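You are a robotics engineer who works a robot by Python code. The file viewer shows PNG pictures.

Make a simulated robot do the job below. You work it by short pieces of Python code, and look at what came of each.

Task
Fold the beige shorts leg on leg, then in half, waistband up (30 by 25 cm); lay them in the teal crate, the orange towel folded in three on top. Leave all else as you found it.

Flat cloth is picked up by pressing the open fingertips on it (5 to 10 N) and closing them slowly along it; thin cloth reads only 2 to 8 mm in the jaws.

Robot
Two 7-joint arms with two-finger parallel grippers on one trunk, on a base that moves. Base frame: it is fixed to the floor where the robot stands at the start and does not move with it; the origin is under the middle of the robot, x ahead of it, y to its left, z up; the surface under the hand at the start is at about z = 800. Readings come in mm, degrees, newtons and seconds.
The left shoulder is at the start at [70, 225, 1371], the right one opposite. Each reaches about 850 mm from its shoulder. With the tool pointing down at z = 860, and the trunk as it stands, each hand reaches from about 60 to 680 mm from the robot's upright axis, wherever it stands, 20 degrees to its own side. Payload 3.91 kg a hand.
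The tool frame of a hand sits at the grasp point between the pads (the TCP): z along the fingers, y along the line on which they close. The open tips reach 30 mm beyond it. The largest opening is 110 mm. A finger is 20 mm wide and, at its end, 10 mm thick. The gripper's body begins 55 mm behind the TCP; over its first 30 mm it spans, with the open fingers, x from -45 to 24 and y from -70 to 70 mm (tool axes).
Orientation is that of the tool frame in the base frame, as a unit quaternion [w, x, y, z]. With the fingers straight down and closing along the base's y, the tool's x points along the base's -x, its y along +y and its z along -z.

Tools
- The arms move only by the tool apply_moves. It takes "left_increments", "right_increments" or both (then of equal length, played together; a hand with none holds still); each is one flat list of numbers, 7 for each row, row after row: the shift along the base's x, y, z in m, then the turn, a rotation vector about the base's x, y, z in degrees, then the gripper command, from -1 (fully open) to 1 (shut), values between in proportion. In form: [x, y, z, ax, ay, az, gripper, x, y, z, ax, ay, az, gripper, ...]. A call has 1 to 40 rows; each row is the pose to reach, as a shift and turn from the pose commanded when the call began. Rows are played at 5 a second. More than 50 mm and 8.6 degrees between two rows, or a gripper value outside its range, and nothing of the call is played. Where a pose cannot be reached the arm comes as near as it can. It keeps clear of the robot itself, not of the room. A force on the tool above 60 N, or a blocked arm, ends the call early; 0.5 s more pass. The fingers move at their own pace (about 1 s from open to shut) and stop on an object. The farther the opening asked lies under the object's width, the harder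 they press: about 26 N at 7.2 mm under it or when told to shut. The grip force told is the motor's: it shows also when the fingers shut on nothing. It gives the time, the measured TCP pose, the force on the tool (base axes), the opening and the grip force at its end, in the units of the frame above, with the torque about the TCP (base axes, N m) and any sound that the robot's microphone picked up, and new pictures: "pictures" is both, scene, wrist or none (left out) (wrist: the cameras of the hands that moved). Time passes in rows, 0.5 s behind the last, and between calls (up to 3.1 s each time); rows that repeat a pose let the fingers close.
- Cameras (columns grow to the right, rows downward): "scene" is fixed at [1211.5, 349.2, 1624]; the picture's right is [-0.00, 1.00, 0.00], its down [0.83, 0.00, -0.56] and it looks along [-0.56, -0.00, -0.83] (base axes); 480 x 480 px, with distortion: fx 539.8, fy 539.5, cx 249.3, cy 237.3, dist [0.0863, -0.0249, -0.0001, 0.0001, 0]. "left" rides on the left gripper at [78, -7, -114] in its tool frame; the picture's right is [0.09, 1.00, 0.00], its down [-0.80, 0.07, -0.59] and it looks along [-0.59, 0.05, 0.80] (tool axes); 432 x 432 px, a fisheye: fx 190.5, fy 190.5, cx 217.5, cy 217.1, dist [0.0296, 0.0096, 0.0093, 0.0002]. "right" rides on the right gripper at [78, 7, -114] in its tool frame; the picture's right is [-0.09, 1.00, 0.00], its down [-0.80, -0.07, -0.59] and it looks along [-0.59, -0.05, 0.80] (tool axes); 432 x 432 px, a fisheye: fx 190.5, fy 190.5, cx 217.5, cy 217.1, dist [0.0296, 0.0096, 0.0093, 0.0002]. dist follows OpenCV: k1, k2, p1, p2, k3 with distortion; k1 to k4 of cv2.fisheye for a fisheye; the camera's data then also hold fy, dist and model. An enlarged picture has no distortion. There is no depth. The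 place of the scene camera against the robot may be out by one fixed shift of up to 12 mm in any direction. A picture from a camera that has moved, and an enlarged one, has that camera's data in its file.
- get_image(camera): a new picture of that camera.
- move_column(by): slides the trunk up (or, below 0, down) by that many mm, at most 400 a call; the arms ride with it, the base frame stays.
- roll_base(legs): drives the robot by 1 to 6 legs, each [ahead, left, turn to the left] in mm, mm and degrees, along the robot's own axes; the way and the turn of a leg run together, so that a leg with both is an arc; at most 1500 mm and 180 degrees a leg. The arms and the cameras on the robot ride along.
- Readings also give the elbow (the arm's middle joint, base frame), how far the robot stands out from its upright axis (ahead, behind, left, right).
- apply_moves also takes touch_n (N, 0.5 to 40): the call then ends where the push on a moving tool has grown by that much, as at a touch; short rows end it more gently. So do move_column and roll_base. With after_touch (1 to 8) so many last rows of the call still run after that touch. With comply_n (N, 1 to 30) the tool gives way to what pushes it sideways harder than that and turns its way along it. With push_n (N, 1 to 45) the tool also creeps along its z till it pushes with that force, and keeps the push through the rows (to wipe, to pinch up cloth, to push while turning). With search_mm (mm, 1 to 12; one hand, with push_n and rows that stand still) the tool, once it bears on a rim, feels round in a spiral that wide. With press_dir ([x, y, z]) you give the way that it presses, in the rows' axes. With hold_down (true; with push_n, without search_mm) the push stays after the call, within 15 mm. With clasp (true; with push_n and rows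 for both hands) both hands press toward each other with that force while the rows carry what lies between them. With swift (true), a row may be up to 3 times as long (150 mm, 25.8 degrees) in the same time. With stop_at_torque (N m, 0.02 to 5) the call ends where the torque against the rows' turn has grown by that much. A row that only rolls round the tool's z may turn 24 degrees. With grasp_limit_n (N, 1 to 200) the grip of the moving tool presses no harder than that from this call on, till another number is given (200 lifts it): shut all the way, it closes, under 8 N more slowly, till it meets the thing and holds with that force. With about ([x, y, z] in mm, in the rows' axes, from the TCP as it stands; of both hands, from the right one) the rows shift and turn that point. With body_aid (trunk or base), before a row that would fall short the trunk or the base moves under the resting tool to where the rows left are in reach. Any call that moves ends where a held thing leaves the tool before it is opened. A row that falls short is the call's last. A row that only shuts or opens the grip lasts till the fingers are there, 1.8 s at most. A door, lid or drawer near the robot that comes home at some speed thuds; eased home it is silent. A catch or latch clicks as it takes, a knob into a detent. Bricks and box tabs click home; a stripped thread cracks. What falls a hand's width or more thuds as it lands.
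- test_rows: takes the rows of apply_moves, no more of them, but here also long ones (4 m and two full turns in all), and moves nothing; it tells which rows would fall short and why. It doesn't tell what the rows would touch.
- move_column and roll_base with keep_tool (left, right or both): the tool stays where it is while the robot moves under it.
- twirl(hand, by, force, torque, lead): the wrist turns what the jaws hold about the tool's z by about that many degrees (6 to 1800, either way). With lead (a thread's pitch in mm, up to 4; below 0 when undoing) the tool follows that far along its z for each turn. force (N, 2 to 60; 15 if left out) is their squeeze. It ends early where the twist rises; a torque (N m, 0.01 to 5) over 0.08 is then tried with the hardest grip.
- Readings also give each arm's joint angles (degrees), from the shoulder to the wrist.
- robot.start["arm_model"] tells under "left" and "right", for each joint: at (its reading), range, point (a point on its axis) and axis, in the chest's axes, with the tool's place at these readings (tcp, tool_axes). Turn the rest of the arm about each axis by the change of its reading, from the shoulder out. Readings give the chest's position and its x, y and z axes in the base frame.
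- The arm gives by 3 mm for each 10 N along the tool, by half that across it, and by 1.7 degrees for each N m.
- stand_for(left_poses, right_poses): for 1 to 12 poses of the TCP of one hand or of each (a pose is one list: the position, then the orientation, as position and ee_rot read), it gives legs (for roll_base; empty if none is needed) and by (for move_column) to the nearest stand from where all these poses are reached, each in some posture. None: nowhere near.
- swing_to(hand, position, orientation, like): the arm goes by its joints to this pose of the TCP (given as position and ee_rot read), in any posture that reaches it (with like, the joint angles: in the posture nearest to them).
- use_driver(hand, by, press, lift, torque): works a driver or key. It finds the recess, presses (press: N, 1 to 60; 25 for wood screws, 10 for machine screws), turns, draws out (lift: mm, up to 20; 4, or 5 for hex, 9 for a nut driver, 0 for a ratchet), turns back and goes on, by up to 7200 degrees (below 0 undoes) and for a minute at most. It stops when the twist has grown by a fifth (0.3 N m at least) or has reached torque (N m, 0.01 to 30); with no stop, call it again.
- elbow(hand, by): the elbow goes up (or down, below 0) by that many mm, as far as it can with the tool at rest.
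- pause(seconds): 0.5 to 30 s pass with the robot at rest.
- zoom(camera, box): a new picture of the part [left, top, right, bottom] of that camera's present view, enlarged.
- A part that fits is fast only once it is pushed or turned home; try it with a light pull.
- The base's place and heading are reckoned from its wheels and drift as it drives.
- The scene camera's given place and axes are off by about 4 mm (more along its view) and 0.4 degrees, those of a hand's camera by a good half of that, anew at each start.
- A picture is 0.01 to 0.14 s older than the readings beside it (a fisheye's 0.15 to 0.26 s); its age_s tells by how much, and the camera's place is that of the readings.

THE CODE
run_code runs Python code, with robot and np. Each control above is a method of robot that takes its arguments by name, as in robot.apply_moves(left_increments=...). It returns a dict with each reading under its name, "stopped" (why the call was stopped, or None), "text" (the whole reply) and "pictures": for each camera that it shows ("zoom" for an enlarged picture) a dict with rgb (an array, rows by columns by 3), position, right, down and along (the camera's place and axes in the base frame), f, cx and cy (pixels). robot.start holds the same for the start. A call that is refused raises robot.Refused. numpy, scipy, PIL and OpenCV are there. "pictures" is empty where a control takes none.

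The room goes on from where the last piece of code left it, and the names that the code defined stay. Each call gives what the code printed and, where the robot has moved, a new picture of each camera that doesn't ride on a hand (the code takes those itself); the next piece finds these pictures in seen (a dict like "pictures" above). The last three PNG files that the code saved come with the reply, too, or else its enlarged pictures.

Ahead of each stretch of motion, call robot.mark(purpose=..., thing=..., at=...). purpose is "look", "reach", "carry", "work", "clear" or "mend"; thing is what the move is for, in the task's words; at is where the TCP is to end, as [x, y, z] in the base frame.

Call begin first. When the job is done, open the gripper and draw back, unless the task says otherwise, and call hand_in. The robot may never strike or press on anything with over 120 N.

Request:
begin()

```text
The code runs in /workdir/runs/start0.
time_s: 0.0
left_position: [381.9, 444.5, 956.2]
left_ee_rot: [0.0, 0.0, 1.0, 0.0]
left_force: [0.0, 0.0, 0.0]
left_ft_torque: [0.0, 0.0, 0.0]
left_width: 110.0
left_gripper_force: 0.0
left_joint angles: [0.3, 1.6, 33.6, 104.2, 4.6, -105.3, -38.0]
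left_elbow: [88.0, 244.0, 1071.9]
right_position: [375.0, 13.8, 940.6]
right_ee_rot: [-0.001, -0.001, 1.0, -0.001]
right_force: [0.0, 0.0, 0.0]
right_ft_torque: [0.0, 0.0, 0.0]
right_width: 110.0
right_gripper_force: 0.0
right_joint angles: [1.7, -0.6, -39.1, 101.0, 2.8, -102.7, 36.3]
right_elbow: [95.0, -209.0, 1072.0]
trunk travel left (down, up): [-866.0, 74.0]
robot x, y, heading: [-1.7, -2.9, -0.1]
stands out: [430.0, 260.0, 510.0, 290.0]
chest position: [3.5, 1.8, 1371.0]
chest axes: [[1.0, 0.0, -0.0026], [0.0, 1.0, -0.0013], [0.0026, 0.0013, 1.0]]
at 0 s; pictures: scene
```

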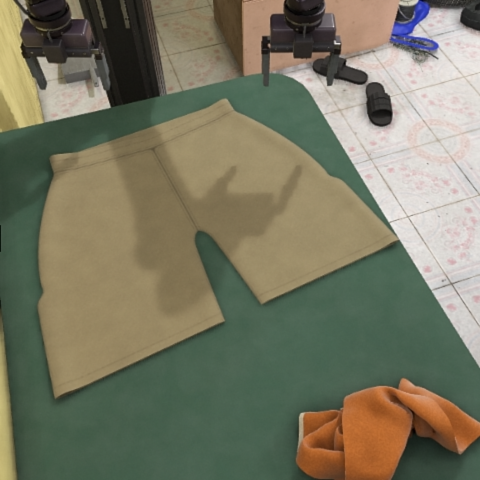

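```python
import numpy as np, cv2, json
from PIL import Image
print({k:(v if k not in('pictures','arm_model') else '...') for k,v in robot.start.items()})
print(json.dumps(robot.start['arm_model']))
for c in ['left','right']:
    r=robot.get_image(camera=c)
    p=r['pictures'][c]
    print({k:v for k,v in p.items() if k!='rgb'})
    Image.fromarray(p['rgb']).resize((864,864),Image.LANCZOS).save(f'{c}.png')
r=robot.zoom(camera='scene',box=[0,0,480,480])
print({k:(v if k!='rgb' else v.shape) for k,v in r['pictures']['zoom'].items()})
Image.fromarray(r['pictures']['zoom']['rgb']).save('z.png')
```

```text
{'stopped': None, 'text': 'time_s: 0.0\nleft_position: [381.9, 444.5, 956.2]\nleft_ee_rot: [0.0, 0.0, 1.0, 0.0]\nleft_force: [0.0, 0.0, 0.0]\nleft_ft_torque: [0.0, 0.0, 0.0]\nleft_width: 110.0\nleft_gripper_force: 0.0\nleft_joint angles: [0.3, 1.6, 33.6, 104.2, 4.6, -105.3, -38.0]\nleft_elbow: [88.0, 244.0, 1071.9]\nright_position: [375.0, 13.8, 940.6]\nright_ee_rot: [-0.001, -0.001, 1.0, -0.001]\nright_force: [0.0, 0.0, 0.0]\nright_ft_torque: [0.0, 0.0, 0.0]\nright_width: 110.0\nright_gripper_force: 0.0\nright_joint angles: [1.7, -0.6, -39.1, 101.0, 2.8, -102.7, 36.3]\nright_elbow: [95.0, -209.0, 1072.0]\ntrunk travel left (down, up): [-866.0, 74.0]\nrobot x, y, heading: [-1.7, -2.9, -0.1]\nstands out: [430.0, 260.0, 510.0, 290.0]\nchest position: [3.5, 1.8, 1371.0]\nchest axes: [[1.0, 0.0, -0.0026], [0.0, 1.0, -0.0013], [0.0026, 0.0013, 1.0]]', 'time_s': 0.0, 'left_position': [381.9, 444.5, 956.2], 'left_ee_rot': [0.0, 0.0, 1.0, 0.0], 'left_force': [0.0, 0.0, 0.0], 'left_ft_torque': [0.0, 0.0, 0.0], 'left_width': 110.0, 'left_gripper_force': 0.0, 'left_joint angles': [0.3, 1.6, 33.6, 104.2, 4.6, -105.3, -38.0], 'left_elbow': [88.0, 244.0, 1071.9], 'right_position': [375.0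, 13.8, 940.6], 'right_ee_rot': [-0.001, -0.001, 1.0, -0.001], 'right_force': [0.0, 0.0, 0.0], 'right_ft_torque': [0.0, 0.0, 0.0], 'right_width': 110.0, 'right_gripper_force': 0.0, 'right_joint angles': [1.7, -0.6, -39.1, 101.0, 2.8, -102.7, 36.3], 'right_elbow': [95.0, -209.0, 1072.0], 'trunk travel left (down, up)': [-866.0, 74.0], 'robot x, y, heading': [-1.7, -2.9, -0.1], 'stands out': [430.0, 260.0, 510.0, 290.0], 'chest position': [3.5, 1.8, 1371.0], 'chest axes': [[1.0, 0.0, -0.0026], [0.0, 1.0, -0.0013], [0.0026, 0.0013, 1.0]], 'pictures': '...', 'arm_model': '...'}
{"left": {"at": [0.29, 1.61, 33.58, 104.25, 4.57, -105.32, -38.0], "range": [[-66.0, 170.0], [-23.0, 147.0], [-147.0, 147.0], [2.0, 144.0], [-84.0, 84.0], [-115.0, 115.0], [-172.0, 172.0]], "point": [[66.5, 153.2, 0.6], [66.5, 223.2, 0.7], [67.2, 225.8, -89.3], [85.4, 243.1, -298.7], [319.2, 397.0, -241.7], [376.1, 441.5, -221.5], [376.4, 441.6, -276.5]], "axis": [[0.0, -1.0, -0.0013], [1.0, 0.0, 0.0076], [-0.0076, -0.0294, 0.9995], [0.5533, -0.8327, -0.0203], [-0.2123, -0.1646, 0.9632], [0.6157, -0.788, 0.0011], [-0.0043, -0.0021, 1.0]], "slides": [false, false, false, false, false, false, false], "tcp": [376.9, 441.9, -411.5], "tool_axes": [[-1.0, -0.0001, -0.0043], [-0.0001, 1.0, 0.0021], [0.0043, 0.0021, -1.0]]}, "right": {"at": [1.74, -0.56, -39.12, 101.02, 2.76, -102.68, 36.34], "range": [[-66.0, 170.0], [-23.0, 147.0], [-147.0, 147.0], [2.0, 144.0], [-84.0, 84.0], [-115.0, 115.0], [-172.0, 172.0]], "point": [[66.5, -156.8, 0.2], [66.5, -226.8, 0.1], [69.4, -225.8, -89.9], [91.9, -210.9, -299.1], [310.6, -32.4, -255.1], [369.4, 11.0, -238.3], [369.6, 11.1, -293.3]], "axis": [[0.0, -1.0, -0.0013], [-0.9995, 0.0, -0.033], [0.033, 0.0111, -0.9994], [0.6308, -0.7759, 0.0122], [0.1806, 0.1314, -0.9747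], [0.5937, -0.8047, 0.0015], [0.004, 0.0011, -1.0]], "slides": [false, false, false, false, false, false, false], "tcp": [370.1, 11.2, -428.3], "tool_axes": [[-1.0, -0.0013, -0.004], [-0.0013, 1.0, 0.0011], [0.004, 0.0011, -1.0]]}}
{'position': array([ 304.9,  437.9, 1069. ]), 'right': array([-8.830e-02,  9.961e-01, -4.000e-04]), 'down': array([0.8017, 0.0712, 0.5935]), 'along': array([ 0.5911,  0.0521, -0.8049]), 'f': 190.5, 'cx': 217.5, 'cy': 217.1, 'fy': 190.5, 'dist': array([0.0296, 0.0096, 0.0093, 0.0002]), 'model': 'fisheye', 'age_s': 0.213}
{'position': array([ 299. ,   19.7, 1054.1]), 'right': array([ 0.0863,  0.9962, -0.0014]), 'down': array([ 0.802 , -0.0687,  0.5933]), 'along': array([ 0.591 , -0.0524, -0.805 ]), 'f': 190.5, 'cx': 217.5, 'cy': 217.1, 'fy': 190.5, 'dist': array([0.0296, 0.0096, 0.0093, 0.0002]), 'model': 'fisheye', 'age_s': 0.168}
{'position': array([1211.5,  349.2, 1624. ]), 'right': array([-0.0035,  1.    ,  0.    ]), 'down': array([ 0.8289,  0.0029, -0.5594]), 'along': array([-0.5593, -0.002 , -0.8289]), 'f': 547.8, 'cx': 248.8, 'cy': 237.3, 'age_s': 0.041, 'rgb': (480, 480, 3)}
at 0 s; pictures: left.png, right.png, z.png
```

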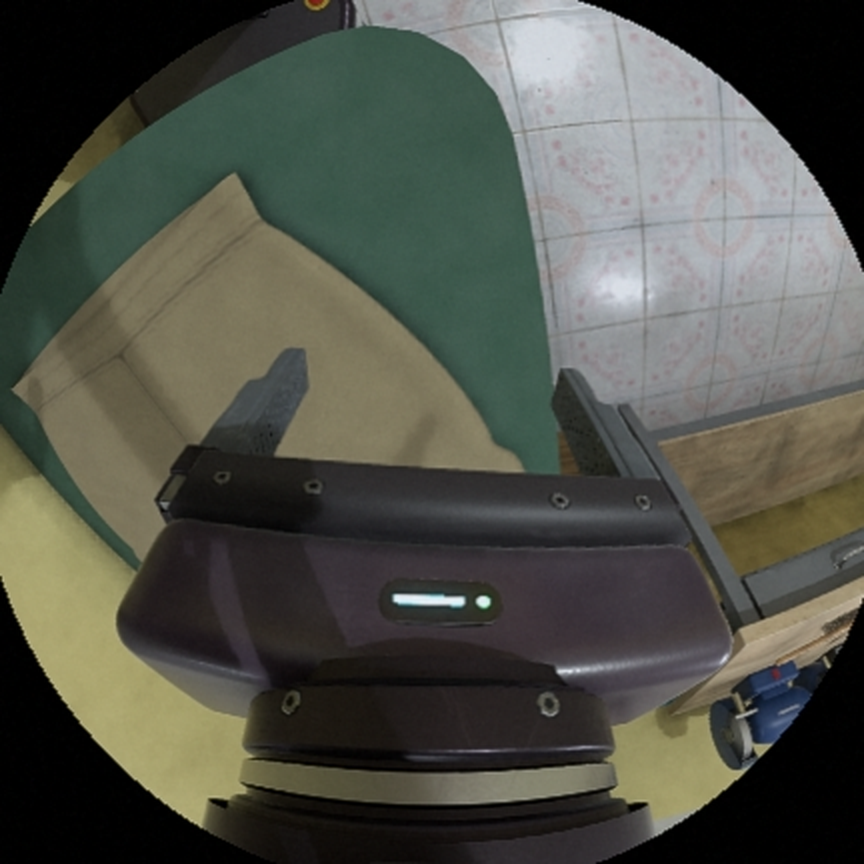

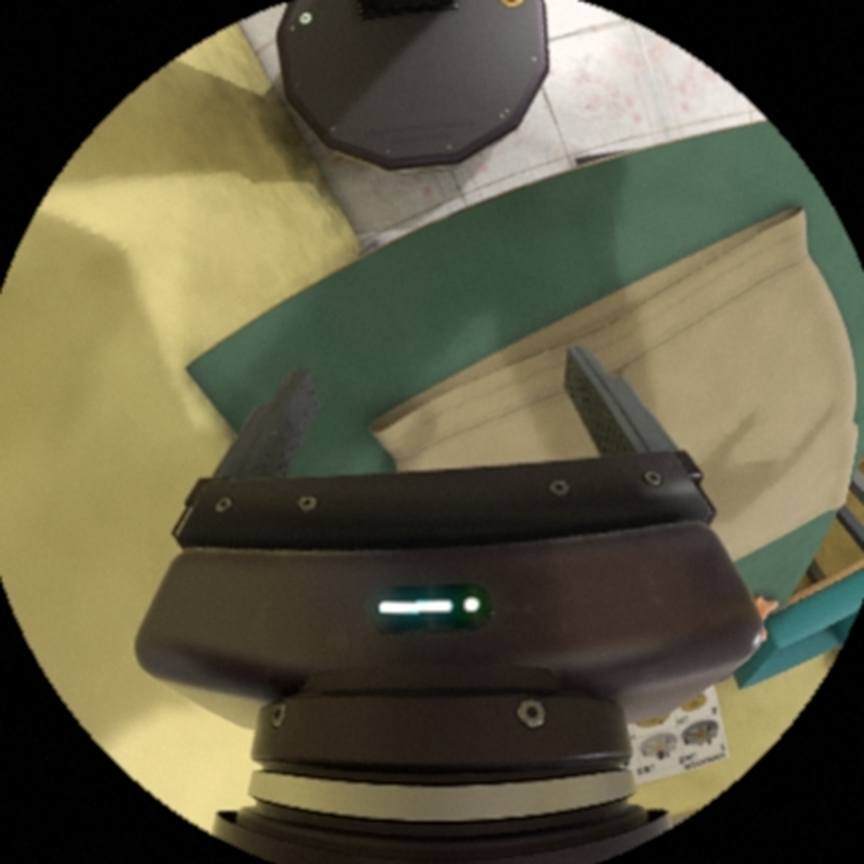

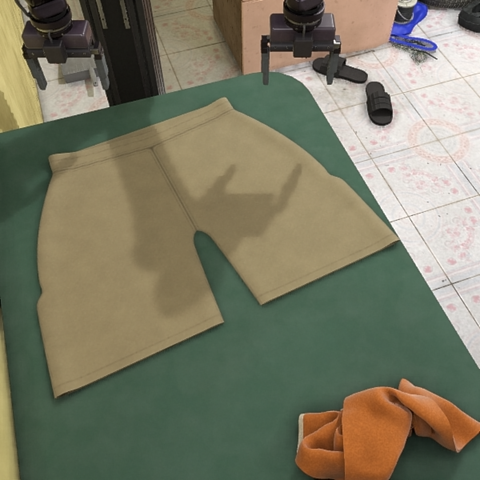

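```python
def proj(p,P):
    P=np.asarray(P,float); d=P-p['position']
    x=d@p['right']; y=d@p['down']; z=d@p['along']
    dist=p.get('dist',None); fy=p.get('fy',p['f'])
    if p.get('model')=='fisheye':
        r=np.hypot(x,y); th=np.arctan2(r,z); k=dist
        td=th*(1+k[0]*th**2+k[1]*th**4+k[2]*th**6+k[3]*th**8)
        s=td/np.maximum(r,1e-9)
        return np.stack([p['cx']+p['f']*x*s,p['cy']+fy*y*s],-1)
    z=np.where(z>1,z,1e-3)
    a=x/z;b=y/z
    if dist is not None and len(dist)>=5:
        k1,k2,p1,p2,k3=dist; r2=a*a+b*b; r2=np.minimum(r2,1.5); c=1+k1*r2+k2*r2**2+k3*r2**3
        a,b=a*c+2*p1*a*b+p2*(r2+2*a*a), b*c+p1*(r2+2*b*b)+2*p2*a*b
    return np.stack([p['cx']+p['f']*a,p['cy']+fy*b],-1)
def ray(p,uv):
    fy=p.get('fy',p['f']); a=(uv[0]-p['cx'])/p['f']; b=(uv[1]-p['cy'])/fy; dist=p.get('dist',None)
    if p.get('model')=='fisheye':
        td=np.hypot(a,b); th=td;k=dist
        for i in range(60):
            f=th*(1+k[0]*th**2+k[1]*th**4+k[2]*th**6+k[3]*th**8)-td
            df=1+3*k[0]*th**2+5*k[1]*th**4+7*k[2]*th**6+9*k[3]*th**8
            th-=f/df
        s=np.sin(th)/max(td,1e-9); v=(a*s,b*s,np.cos(th))
    else:
        if dist is not None and len(dist)>=5:
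            a,b=cv2.undistortPoints(np.array([[[a,b]]],float),np.eye(3),np.array(dist,float))[0,0]
        v=(a,b,1)
    d=v[0]*p['right']+v[1]*p['down']+v[2]*p['along']
    return d/np.linalg.norm(d)
def unp(p,uv,z=800):
    d=ray(p,uv); t=(z-p['position'][2])/d[2]; return p['position']+t*d
def tri(*obs):
    A=np.zeros((3,3));b=np.zeros(3)
    for p,uv in obs:
        d=ray(p,uv);M=np.eye(3)-np.outer(d,d);A+=M;b+=M@p['position']
    X=np.linalg.solve(A,b)
    return X,[float(np.linalg.norm(np.cross(X-p['position'],ray(p,uv)))) for p,uv in obs]
def ortho(p,xr=(200,1400),yr=(-300,900),z=800,s=0.8,name=None,grid=100):
    # picture: up=+x, left=+y
    W=int((yr[1]-yr[0])*s);H=int((xr[1]-xr[0])*s)
    U,V=np.meshgrid(np.arange(W),np.arange(H))
    P=np.stack([xr[1]-V/s,yr[1]-U/s,np.full(U.shape,z)],-1)
    uv=proj(p,P).astype(np.float32)
    im=cv2.remap(np.ascontiguousarray(p['rgb']),uv[...,0],uv[...,1],cv2.INTER_CUBIC)
    if grid:
        ov=im.copy()
        for x in range(int(np.ceil(xr[0]/grid)*grid),xr[1],grid):
            v=int((xr[1]-x)*s);cv2.line(ov,(0,v),(W,v),(255,255,255),1);cv2.putText(im,str(x),(2,v-2),0,0.4,(255,255,0),1);cv2.putText(ov,str(x),(2,v-2),0,0.4,(255,255,0),1)
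        for y in range(int(np.ceil(yr[0]/grid)*grid),yr[1],grid):
            u=int((yr[1]-y)*s);cv2.line(ov,(u,0),(u,H),(255,255,255),1);cv2.putText(im,str(y),(u+2,12),0,0.4,(255,255,0),1);cv2.putText(ov,str(y),(u+2,12),0,0.4,(255,255,0),1)
        im=cv2.addWeighted(im,0.7,ov,0.3,0)
    if name: Image.fromarray(im).save(name)
    return im
S0=robot.get_image(camera='scene')['pictures']['scene']
L0=robot.get_image(camera='left')['pictures']['left']
R0=robot.get_image(camera='right')['pictures']['right']
print({k:v for k,v in S0.items() if k!='rgb'})
ortho(S0,name='a.png');ortho(L0,xr=(-200,1000),name='b.png');ortho(R0,xr=(0,1800),yr=(-500,1300),s=0.55,name='c.png')
```

```text
{'position': array([1211.5,  349.2, 1624. ]), 'right': array([-0.0035,  1.    ,  0.    ]), 'down': array([ 0.8289,  0.0029, -0.5594]), 'along': array([-0.5593, -0.002 , -0.8289]), 'f': 539.8, 'cx': 249.3, 'cy': 237.3, 'fy': 539.5, 'dist': array([ 0.0863, -0.0249, -0.0001,  0.0001,  0.    ]), 'model': 'radial', 'age_s': 0.041}
at 0 s; pictures: a.png, b.png, c.png
```

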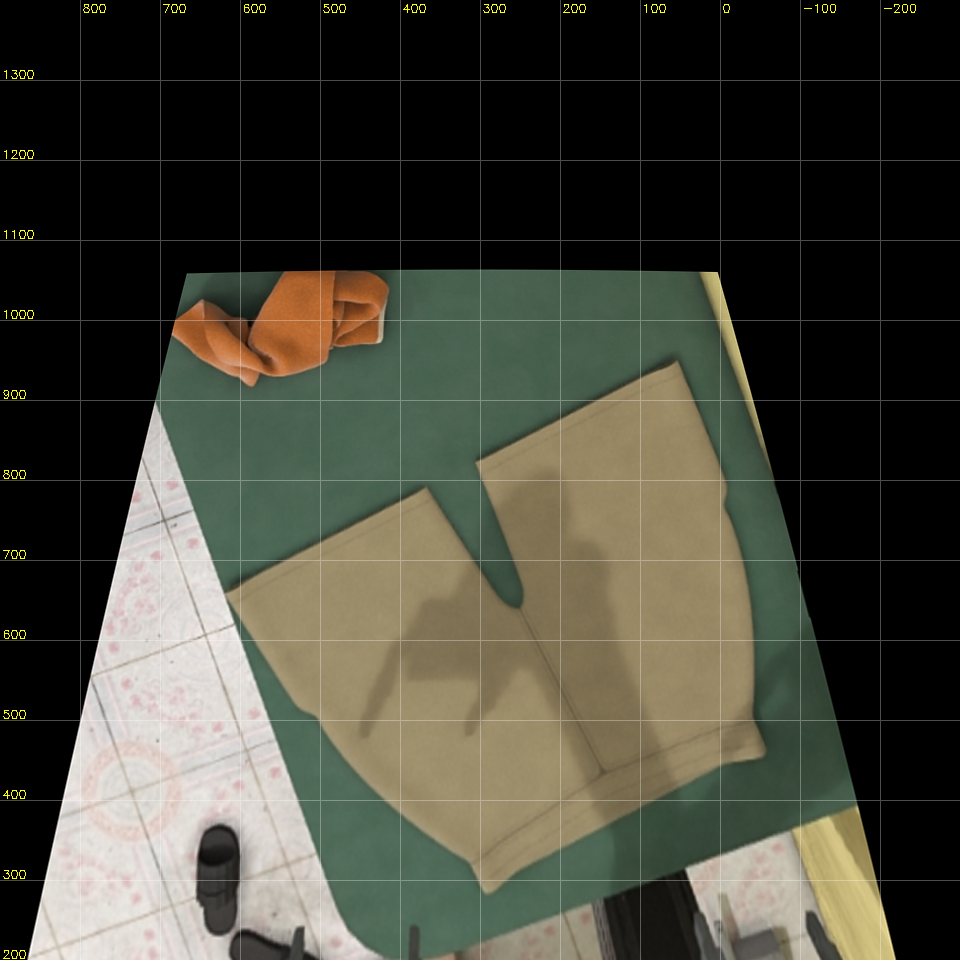

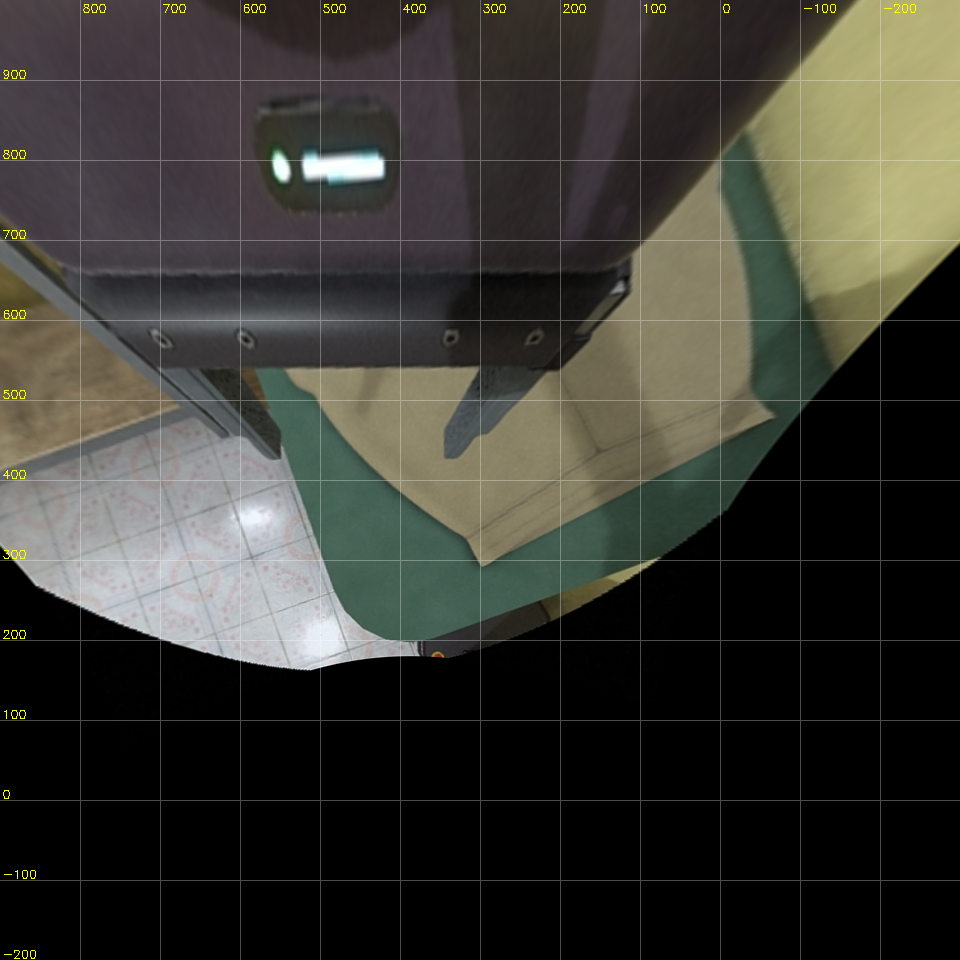

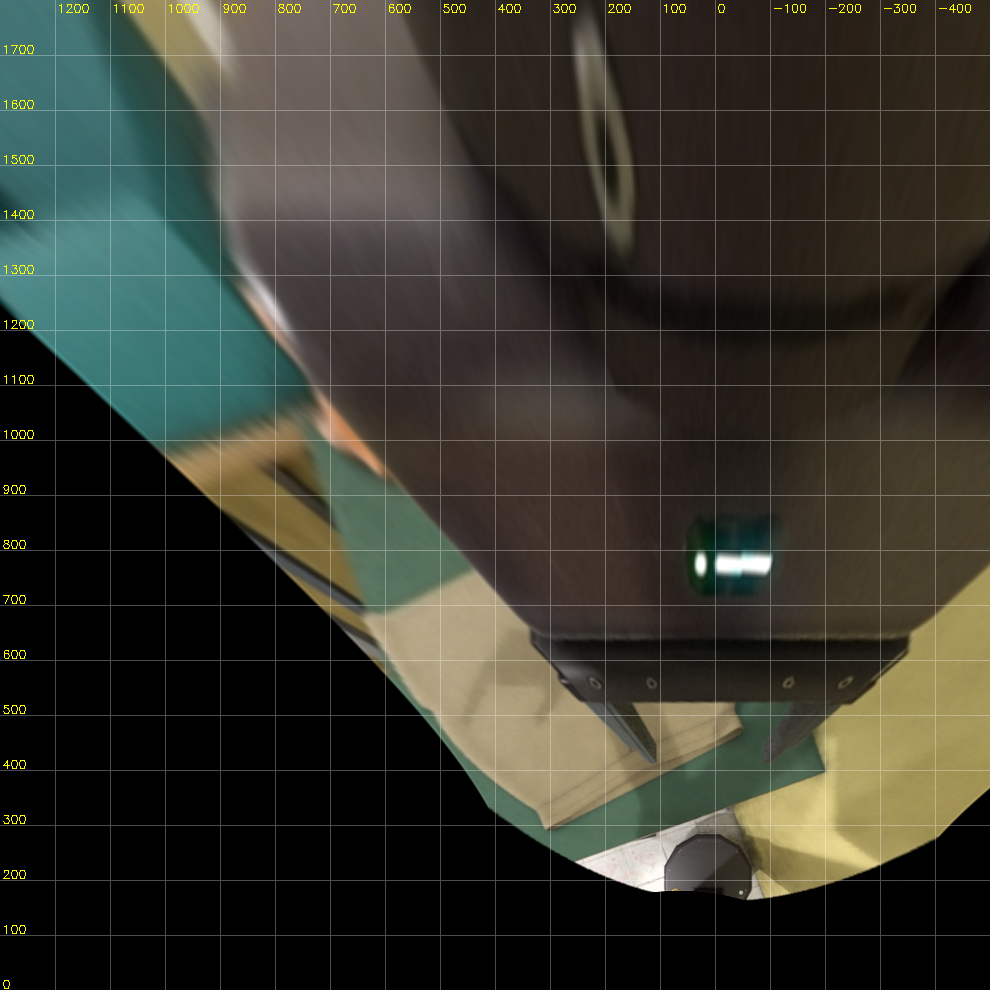

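```python
def zm(cam,box,name=None,sz=900):
    r=robot.zoom(camera=cam,box=box); p=r['pictures']['zoom']
    if name: 
        im=Image.fromarray(p['rgb']); im=im.resize((sz,int(sz*im.size[1]/im.size[0])),Image.LANCZOS); im.save(name)
    return p
ZR=zm('right',[300,220,432,400],'a.png',700)
ZL=zm('left',[270,150,432,400],'b.png',700)
ZT=zm('scene',[280,340,480,480],'c.png')
for p in (ZR,ZL,ZT): print({k:(v if k!='rgb' else v.shape) for k,v in p.items()})
```

```text
{'position': array([ 299. ,   19.7, 1054.1]), 'right': array([ 0.0863,  0.9962, -0.0014]), 'down': array([ 0.802 , -0.0687,  0.5933]), 'along': array([ 0.591 , -0.0524, -0.805 ]), 'f': 203.0, 'cx': -3.4, 'cy': -3.4, 'age_s': 0.168, 'rgb': (432, 432, 3)}
{'position': array([ 304.9,  437.9, 1069. ]), 'right': array([-8.830e-02,  9.961e-01, -4.000e-04]), 'down': array([0.8017, 0.0712, 0.5935]), 'along': array([ 0.5911,  0.0521, -0.8049]), 'f': 157.8, 'cx': 93.5, 'cy': 93.5, 'age_s': 0.213, 'rgb': (432, 432, 3)}
{'position': array([1211.5,  349.2, 1624. ]), 'right': array([-0.0035,  1.    ,  0.    ]), 'down': array([ 0.8289,  0.0029, -0.5594]), 'along': array([-0.5593, -0.002 , -0.8289]), 'f': 1318.1, 'cx': -73.9, 'cy': -118.8, 'age_s': 0.041, 'rgb': (480, 480, 3)}
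at 0 s; pictures: a.png, b.png, c.png
```

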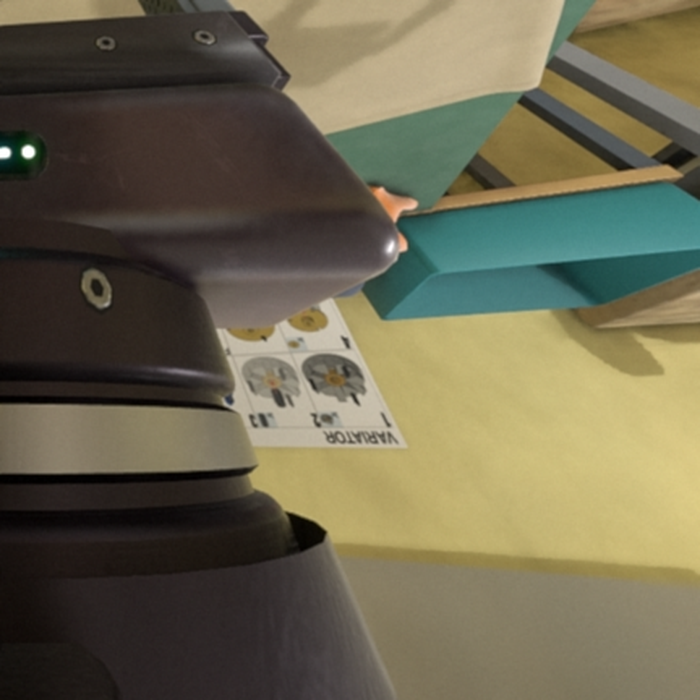

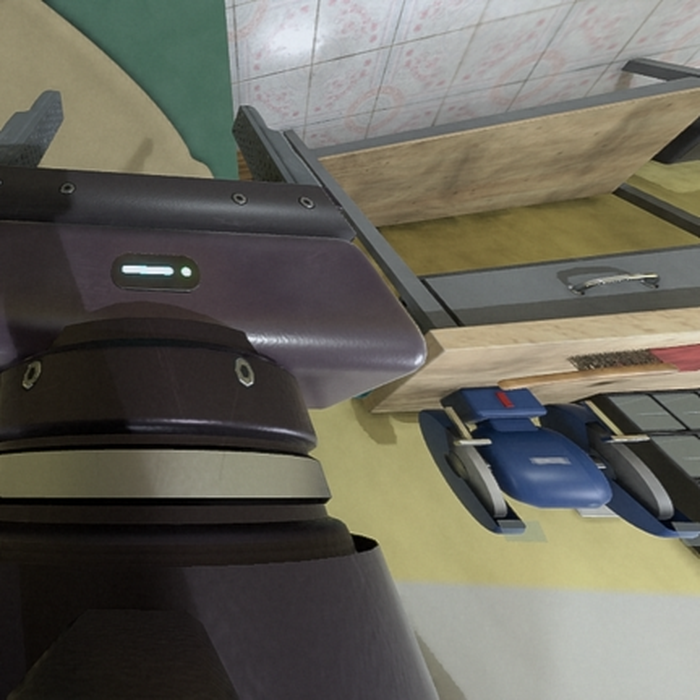

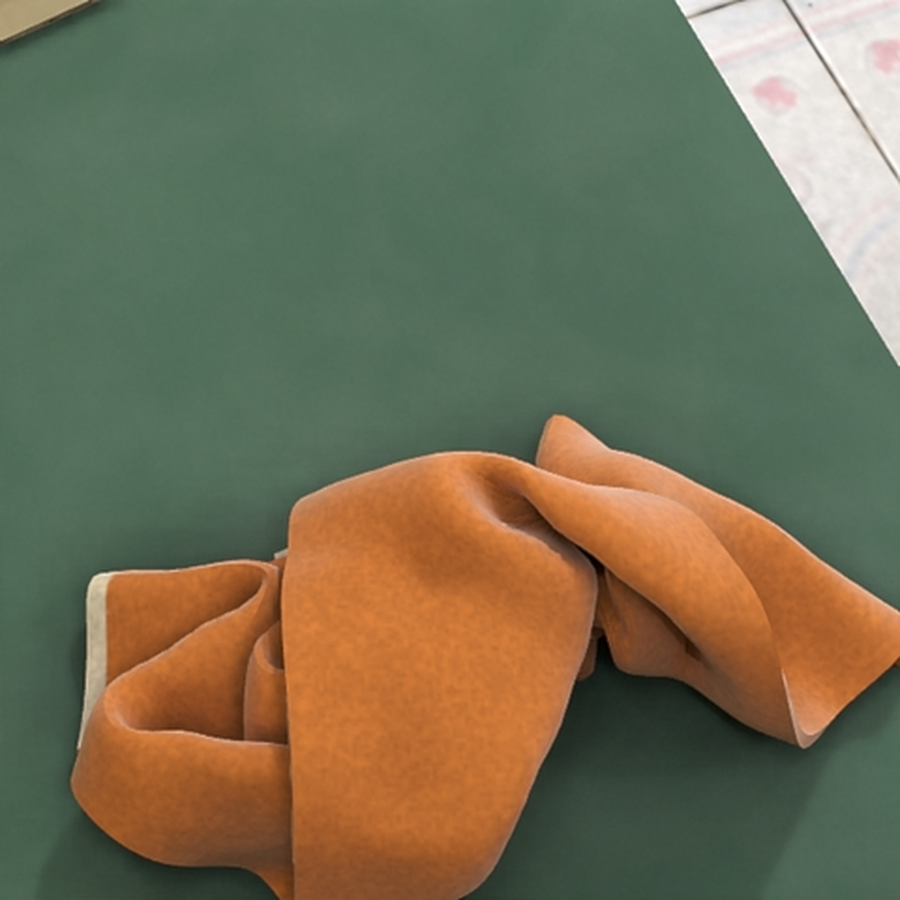

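```python
a=ortho(S0,xr=(-1200,2000),yr=(-600,2200),z=0,s=0.3,grid=200)
b=ortho(L0,xr=(-1200,2000),yr=(-600,2200),z=0,s=0.3,grid=200)
Image.fromarray(np.hstack([a,b])).save('a.png')
zm('scene',[200,200,410,330],'b.png');zm('scene',[30,0,270,200],'c.png')
```

```text
at 0 s; pictures: a.png, b.png, c.png
```

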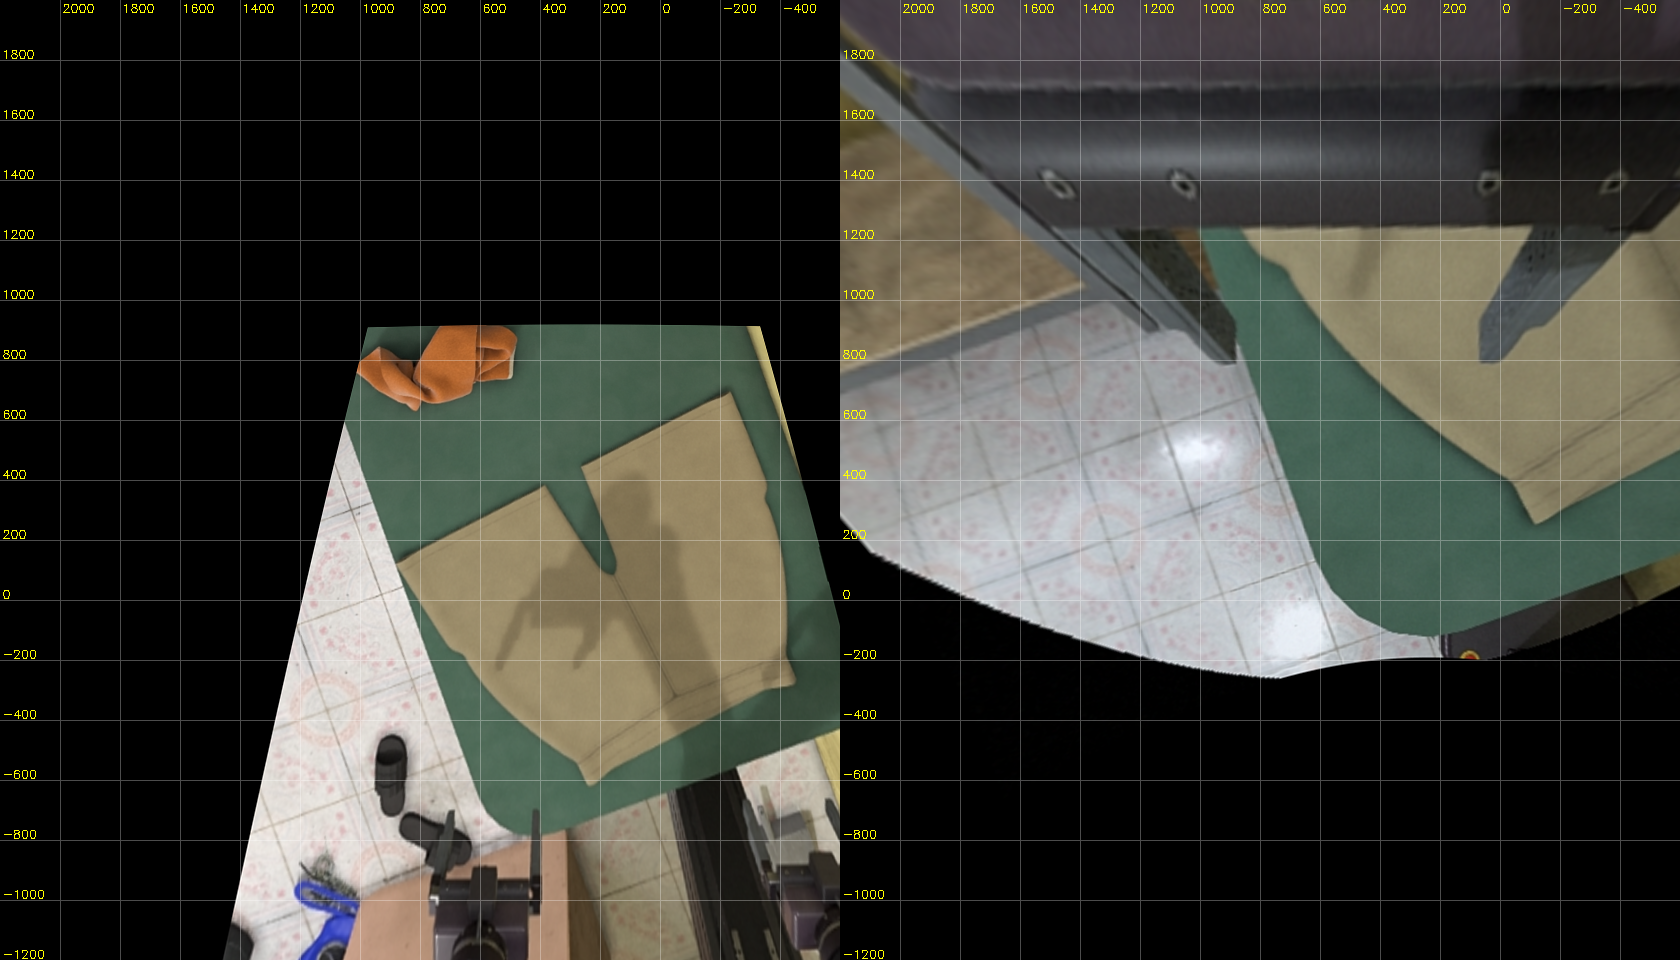

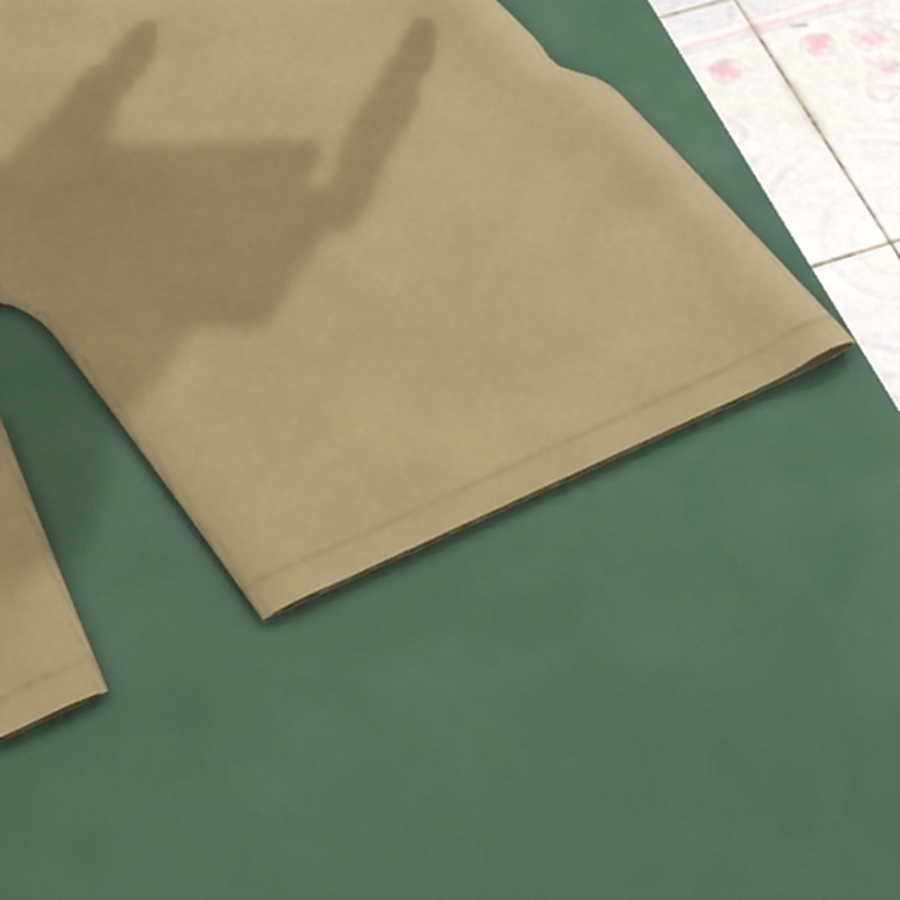

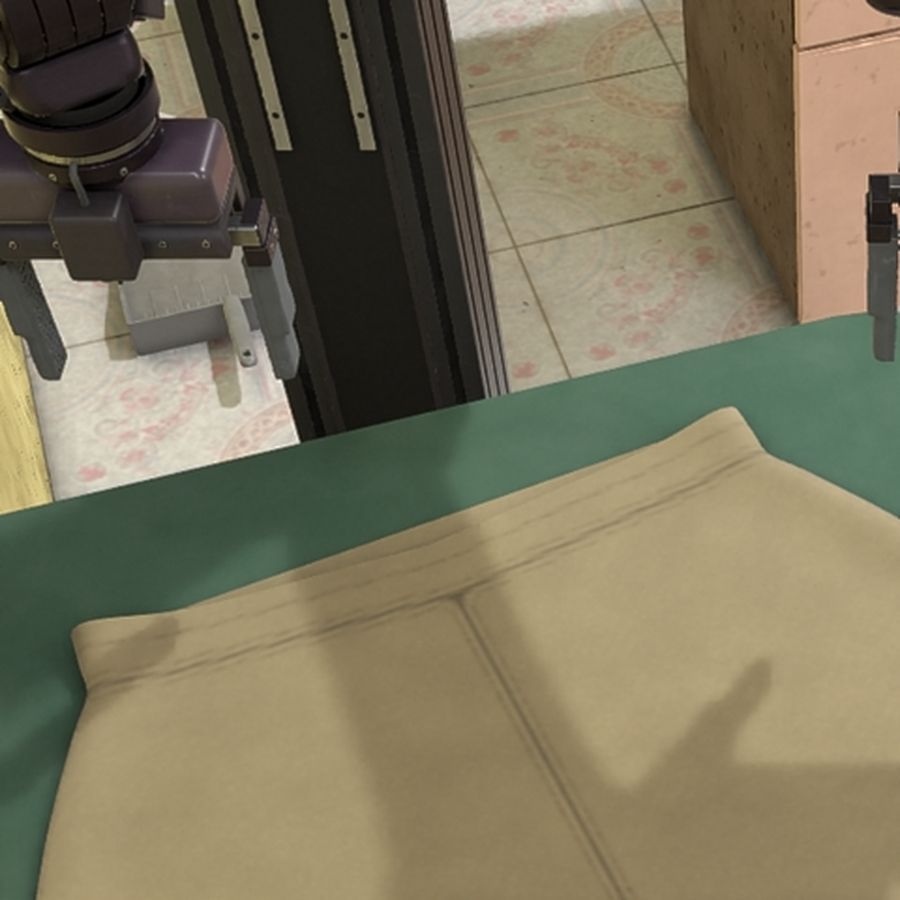

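```python
from scipy.spatial.transform import Rotation as Rot
A=np.radians(18.9); Ux=np.array([np.cos(A),np.sin(A),0]); Vx=np.array([-np.sin(A),np.cos(A),0]); Zx=np.array([0,0,1.])
def W(u,v,z=0): return u*Ux+v*Vx+z*Zx
def UV(P): P=np.asarray(P,float); return np.array([P[:2]@Ux[:2],P[:2]@Vx[:2]]+([P[2]] if len(P)>2 else []))
st=dict(robot.start)
def upd(r,show=True):
    for k,v in r.items():
        if k not in('pictures',): st[k]=v
    if show:
        print('t',r.get('time_s'),'stopped',r.get('stopped'),'base',st['robot x, y, heading'],'uv',UV(st['robot x, y, heading'][:2]).round(),'chest',st['chest position'])
        for h in('left','right'):
            print(' ',h,'uvz',UV(st[h+'_position']).round(1),'F',st[h+'_force'],'w',st[h+'_width'],'g',st[h+'_gripper_force'],'j',st[h+'_joint angles'],'elb',UV(st[h+'_elbow']).round())
    return r
def orthoT(p,ur=(250,1350),vr=(-350,550),z=800,s=0.8,name=None,grid=100,marks=()):
    # view as from the table's long side: right = -u, up = -v
    Wd=int((ur[1]-ur[0])*s);H=int((vr[1]-vr[0])*s)
    a,b=np.meshgrid(np.arange(Wd),np.arange(H))
    u=ur[1]-a/s; v=vr[0]+b/s
    P=u[...,None]*Ux+v[...,None]*Vx+z*Zx
    uv=proj(p,P).astype(np.float32)
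    im=cv2.remap(np.ascontiguousarray(p['rgb']),uv[...,0],uv[...,1],cv2.INTER_CUBIC)
    if grid:
        ov=im.copy()
        for x in range(int(np.ceil(ur[0]/grid)*grid),ur[1],grid):
            c=int((ur[1]-x)*s);cv2.line(ov,(c,0),(c,H),(255,255,255),1)
        for y in range(int(np.ceil(vr[0]/grid)*grid),vr[1],grid):
            c=int((y-vr[0])*s);cv2.line(ov,(0,c),(Wd,c),(255,255,255),1)
        im=cv2.addWeighted(im,0.75,ov,0.25,0)
        for x in range(int(np.ceil(ur[0]/grid)*grid),ur[1],grid): cv2.putText(im,str(x),(int((ur[1]-x)*s)+2,12),0,0.4,(255,255,0),1)
        for y in range(int(np.ceil(vr[0]/grid)*grid),vr[1],grid): cv2.putText(im,str(y),(2,int((y-vr[0])*s)-2),0,0.4,(255,255,0),1)
    for m in marks: cv2.circle(im,(int((ur[1]-m[0])*s),int((m[1]-vr[0])*s)),3,(255,0,0),-1)
    if name: Image.fromarray(im).save(name)
    return im
def leg_to(cur,tgt):
    # cur,tgt = (x,y,heading deg) ; arc leg
    dth=(tgt[2]-cur[2]+180)%360-180; h=np.radians(cur[2]); d=np.array(tgt[:2])-np.array(cur[:2])
    loc=np.array([[np.cos(h),np.sin(h)],[-np.sin(h),np.cos(h)]])@d
    t=np.radians(dth)
    if abs(t)>1e-4:
        M=np.array([[np.sin(t),-(1-np.cos(t))],[1-np.cos(t),np.sin(t)]])/t
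        loc=np.linalg.solve(M,loc)
    return [float(loc[0]),float(loc[1]),float(dth)]
def legs_via(pts):
    cur=st['robot x, y, heading'];out=[]
    for u,v,h in pts:
        t=list(W(u,v)[:2])+[h];out.append(leg_to(cur,t));cur=t
    return out
def pic(c): return robot.get_image(camera=c)['pictures'][c]
def sv(p,name,k=2): Image.fromarray(p['rgb']).resize((int(p['rgb'].shape[1]*k),int(p['rgb'].shape[0]*k)),Image.LANCZOS).save(name)
legs=legs_via([(10,420,-5),(130,650,-15)])
print(legs)
robot.mark(purpose='reach',thing='beige shorts',at=[float(x) for x in W(880,-215,830)])
r=upd(robot.roll_base(legs=legs))
L1=pic('left');R1=pic('right');sv(L1,'a.png');sv(R1,'b.png')
```

```text
[[-142.75627840782727, 397.6603879763545, -4.900000000000006], [-6.106953142372022, 259.68019802193635, -10.0]]
t 5.1 stopped None base [-78.8, 673.3, -15.9] uv [144. 663.] chest [-77.9, 670.4, 1371.0]
  left uvz [706.  809.7 956.1] F [1.0, 0.6, -0.5] w 110.0 g 0.0 j [0.3, 1.6, 33.6, 104.2, 4.6, -105.4, -38.0] elb [ 351.  811. 1072.]
  right uvz [456.1 458.9 940.6] F [0.5, 0.5, 1.0] w 110.0 g 0.1 j [1.8, -0.6, -39.1, 101.0, 2.8, -102.8, 36.4] elb [  99.  433. 1072.]
at 5 s; pictures: scene, a.png, b.png
```

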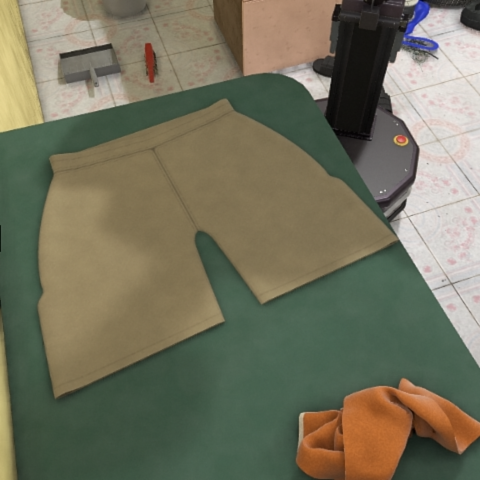

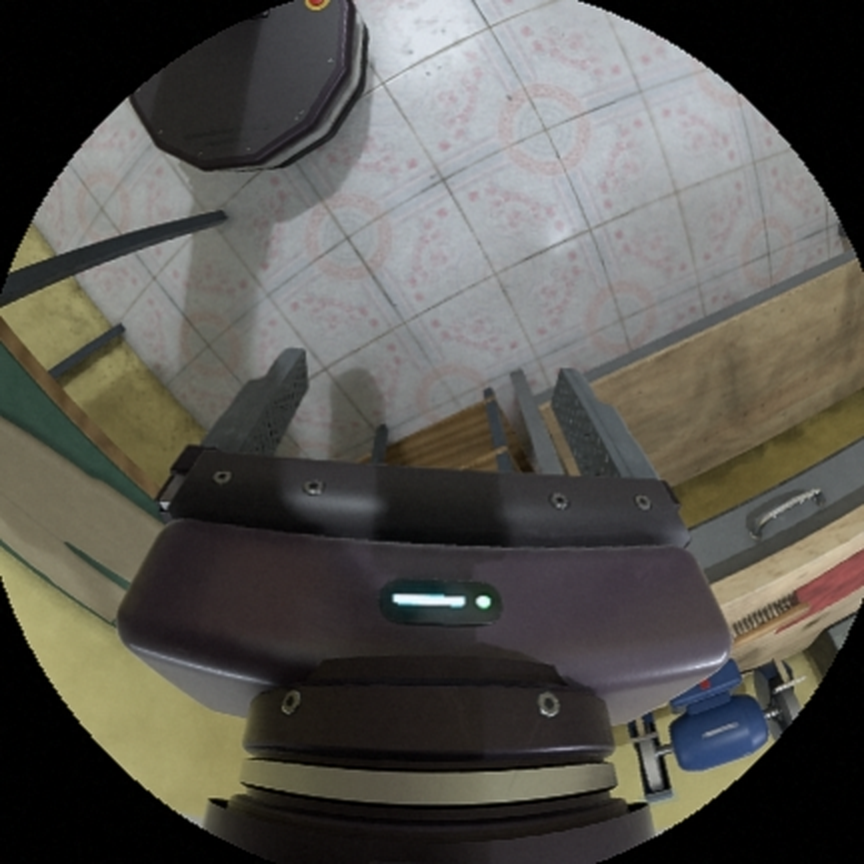

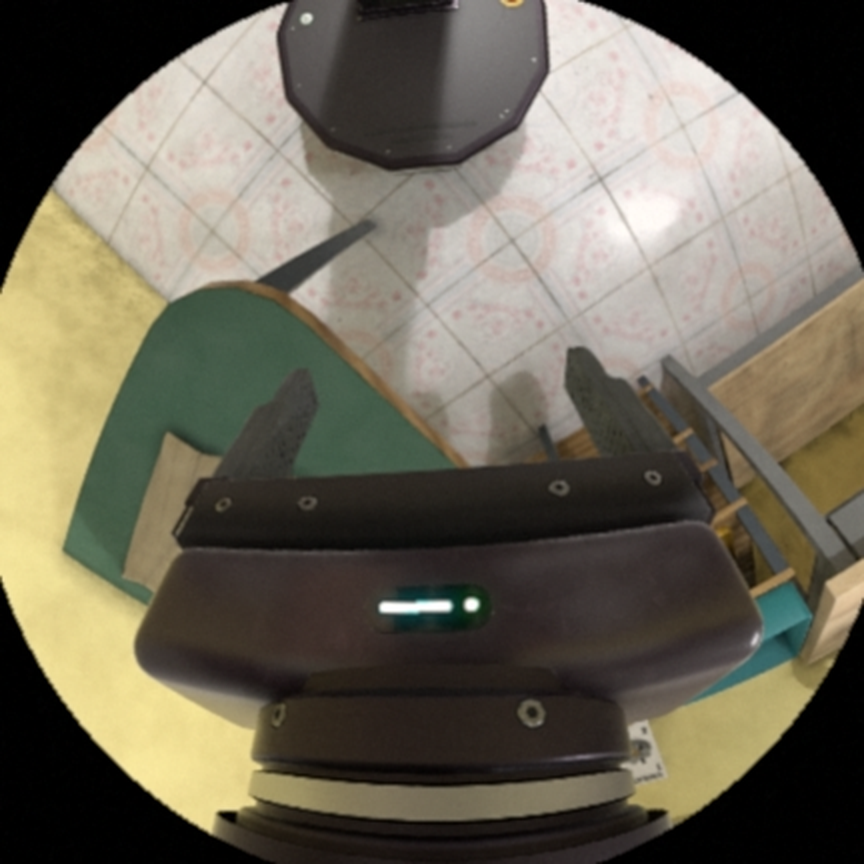

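```python
S1=seen['scene']
for n,p,uv in [('leg near L',L1,(226/2,215/2)),('leg near R',R1,(375/2,224/2)),('leg wall L',L1,(123/2,327/2)),('leg far L',L1,(384/2,425/2)),('leg far R',R1,(543/2,427/2)),('rack L',L1,(488/2,390/2)),('rack R',R1,(642/2,378/2)),('bench L',L1,(516/2,372/2)),('bench R',R1,(666/2,357/2))]:
    print(n,UV(unp(p,uv,0)).round())
a=orthoT(L1,ur=(-200,2000),vr=(-500,1700),z=0,s=0.35,grid=200)
b=orthoT(R1,ur=(-200,2000),vr=(-500,1700),z=0,s=0.35,grid=200)
Image.fromarray(np.hstack([a,b])).save('a.png')
ZR1=zm('right',[300,160,432,370],'b.png',800)
ZS1=zm('scene',[270,0,480,230],'c.png',800)
print({k:(v if k!='rgb' else v.shape) for k,v in ZR1.items()})
```

```text
leg near L [363. 323.   0.]
leg near R [364. 326.   0.]
leg wall L [ 367. -274.    0.]
leg far L [1203.  326.    0.]
leg far R [1207.  321.    0.]
rack L [1253.  697.    0.]
rack R [1256.  704.    0.]
bench L [1237.  804.    0.]
bench R [1236.  813.    0.]
{'position': array([ 211.7,  608.4, 1054.2]), 'right': array([ 0.3515,  0.9362, -0.0029]), 'down': array([ 0.7549, -0.2815,  0.5923]), 'along': array([ 0.5537, -0.2103, -0.8057]), 'f': 163.5, 'cx': 81.2, 'cy': 81.2, 'age_s': 0.19, 'rgb': (432, 432, 3)}
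at 5 s; pictures: a.png, b.png, c.png
```

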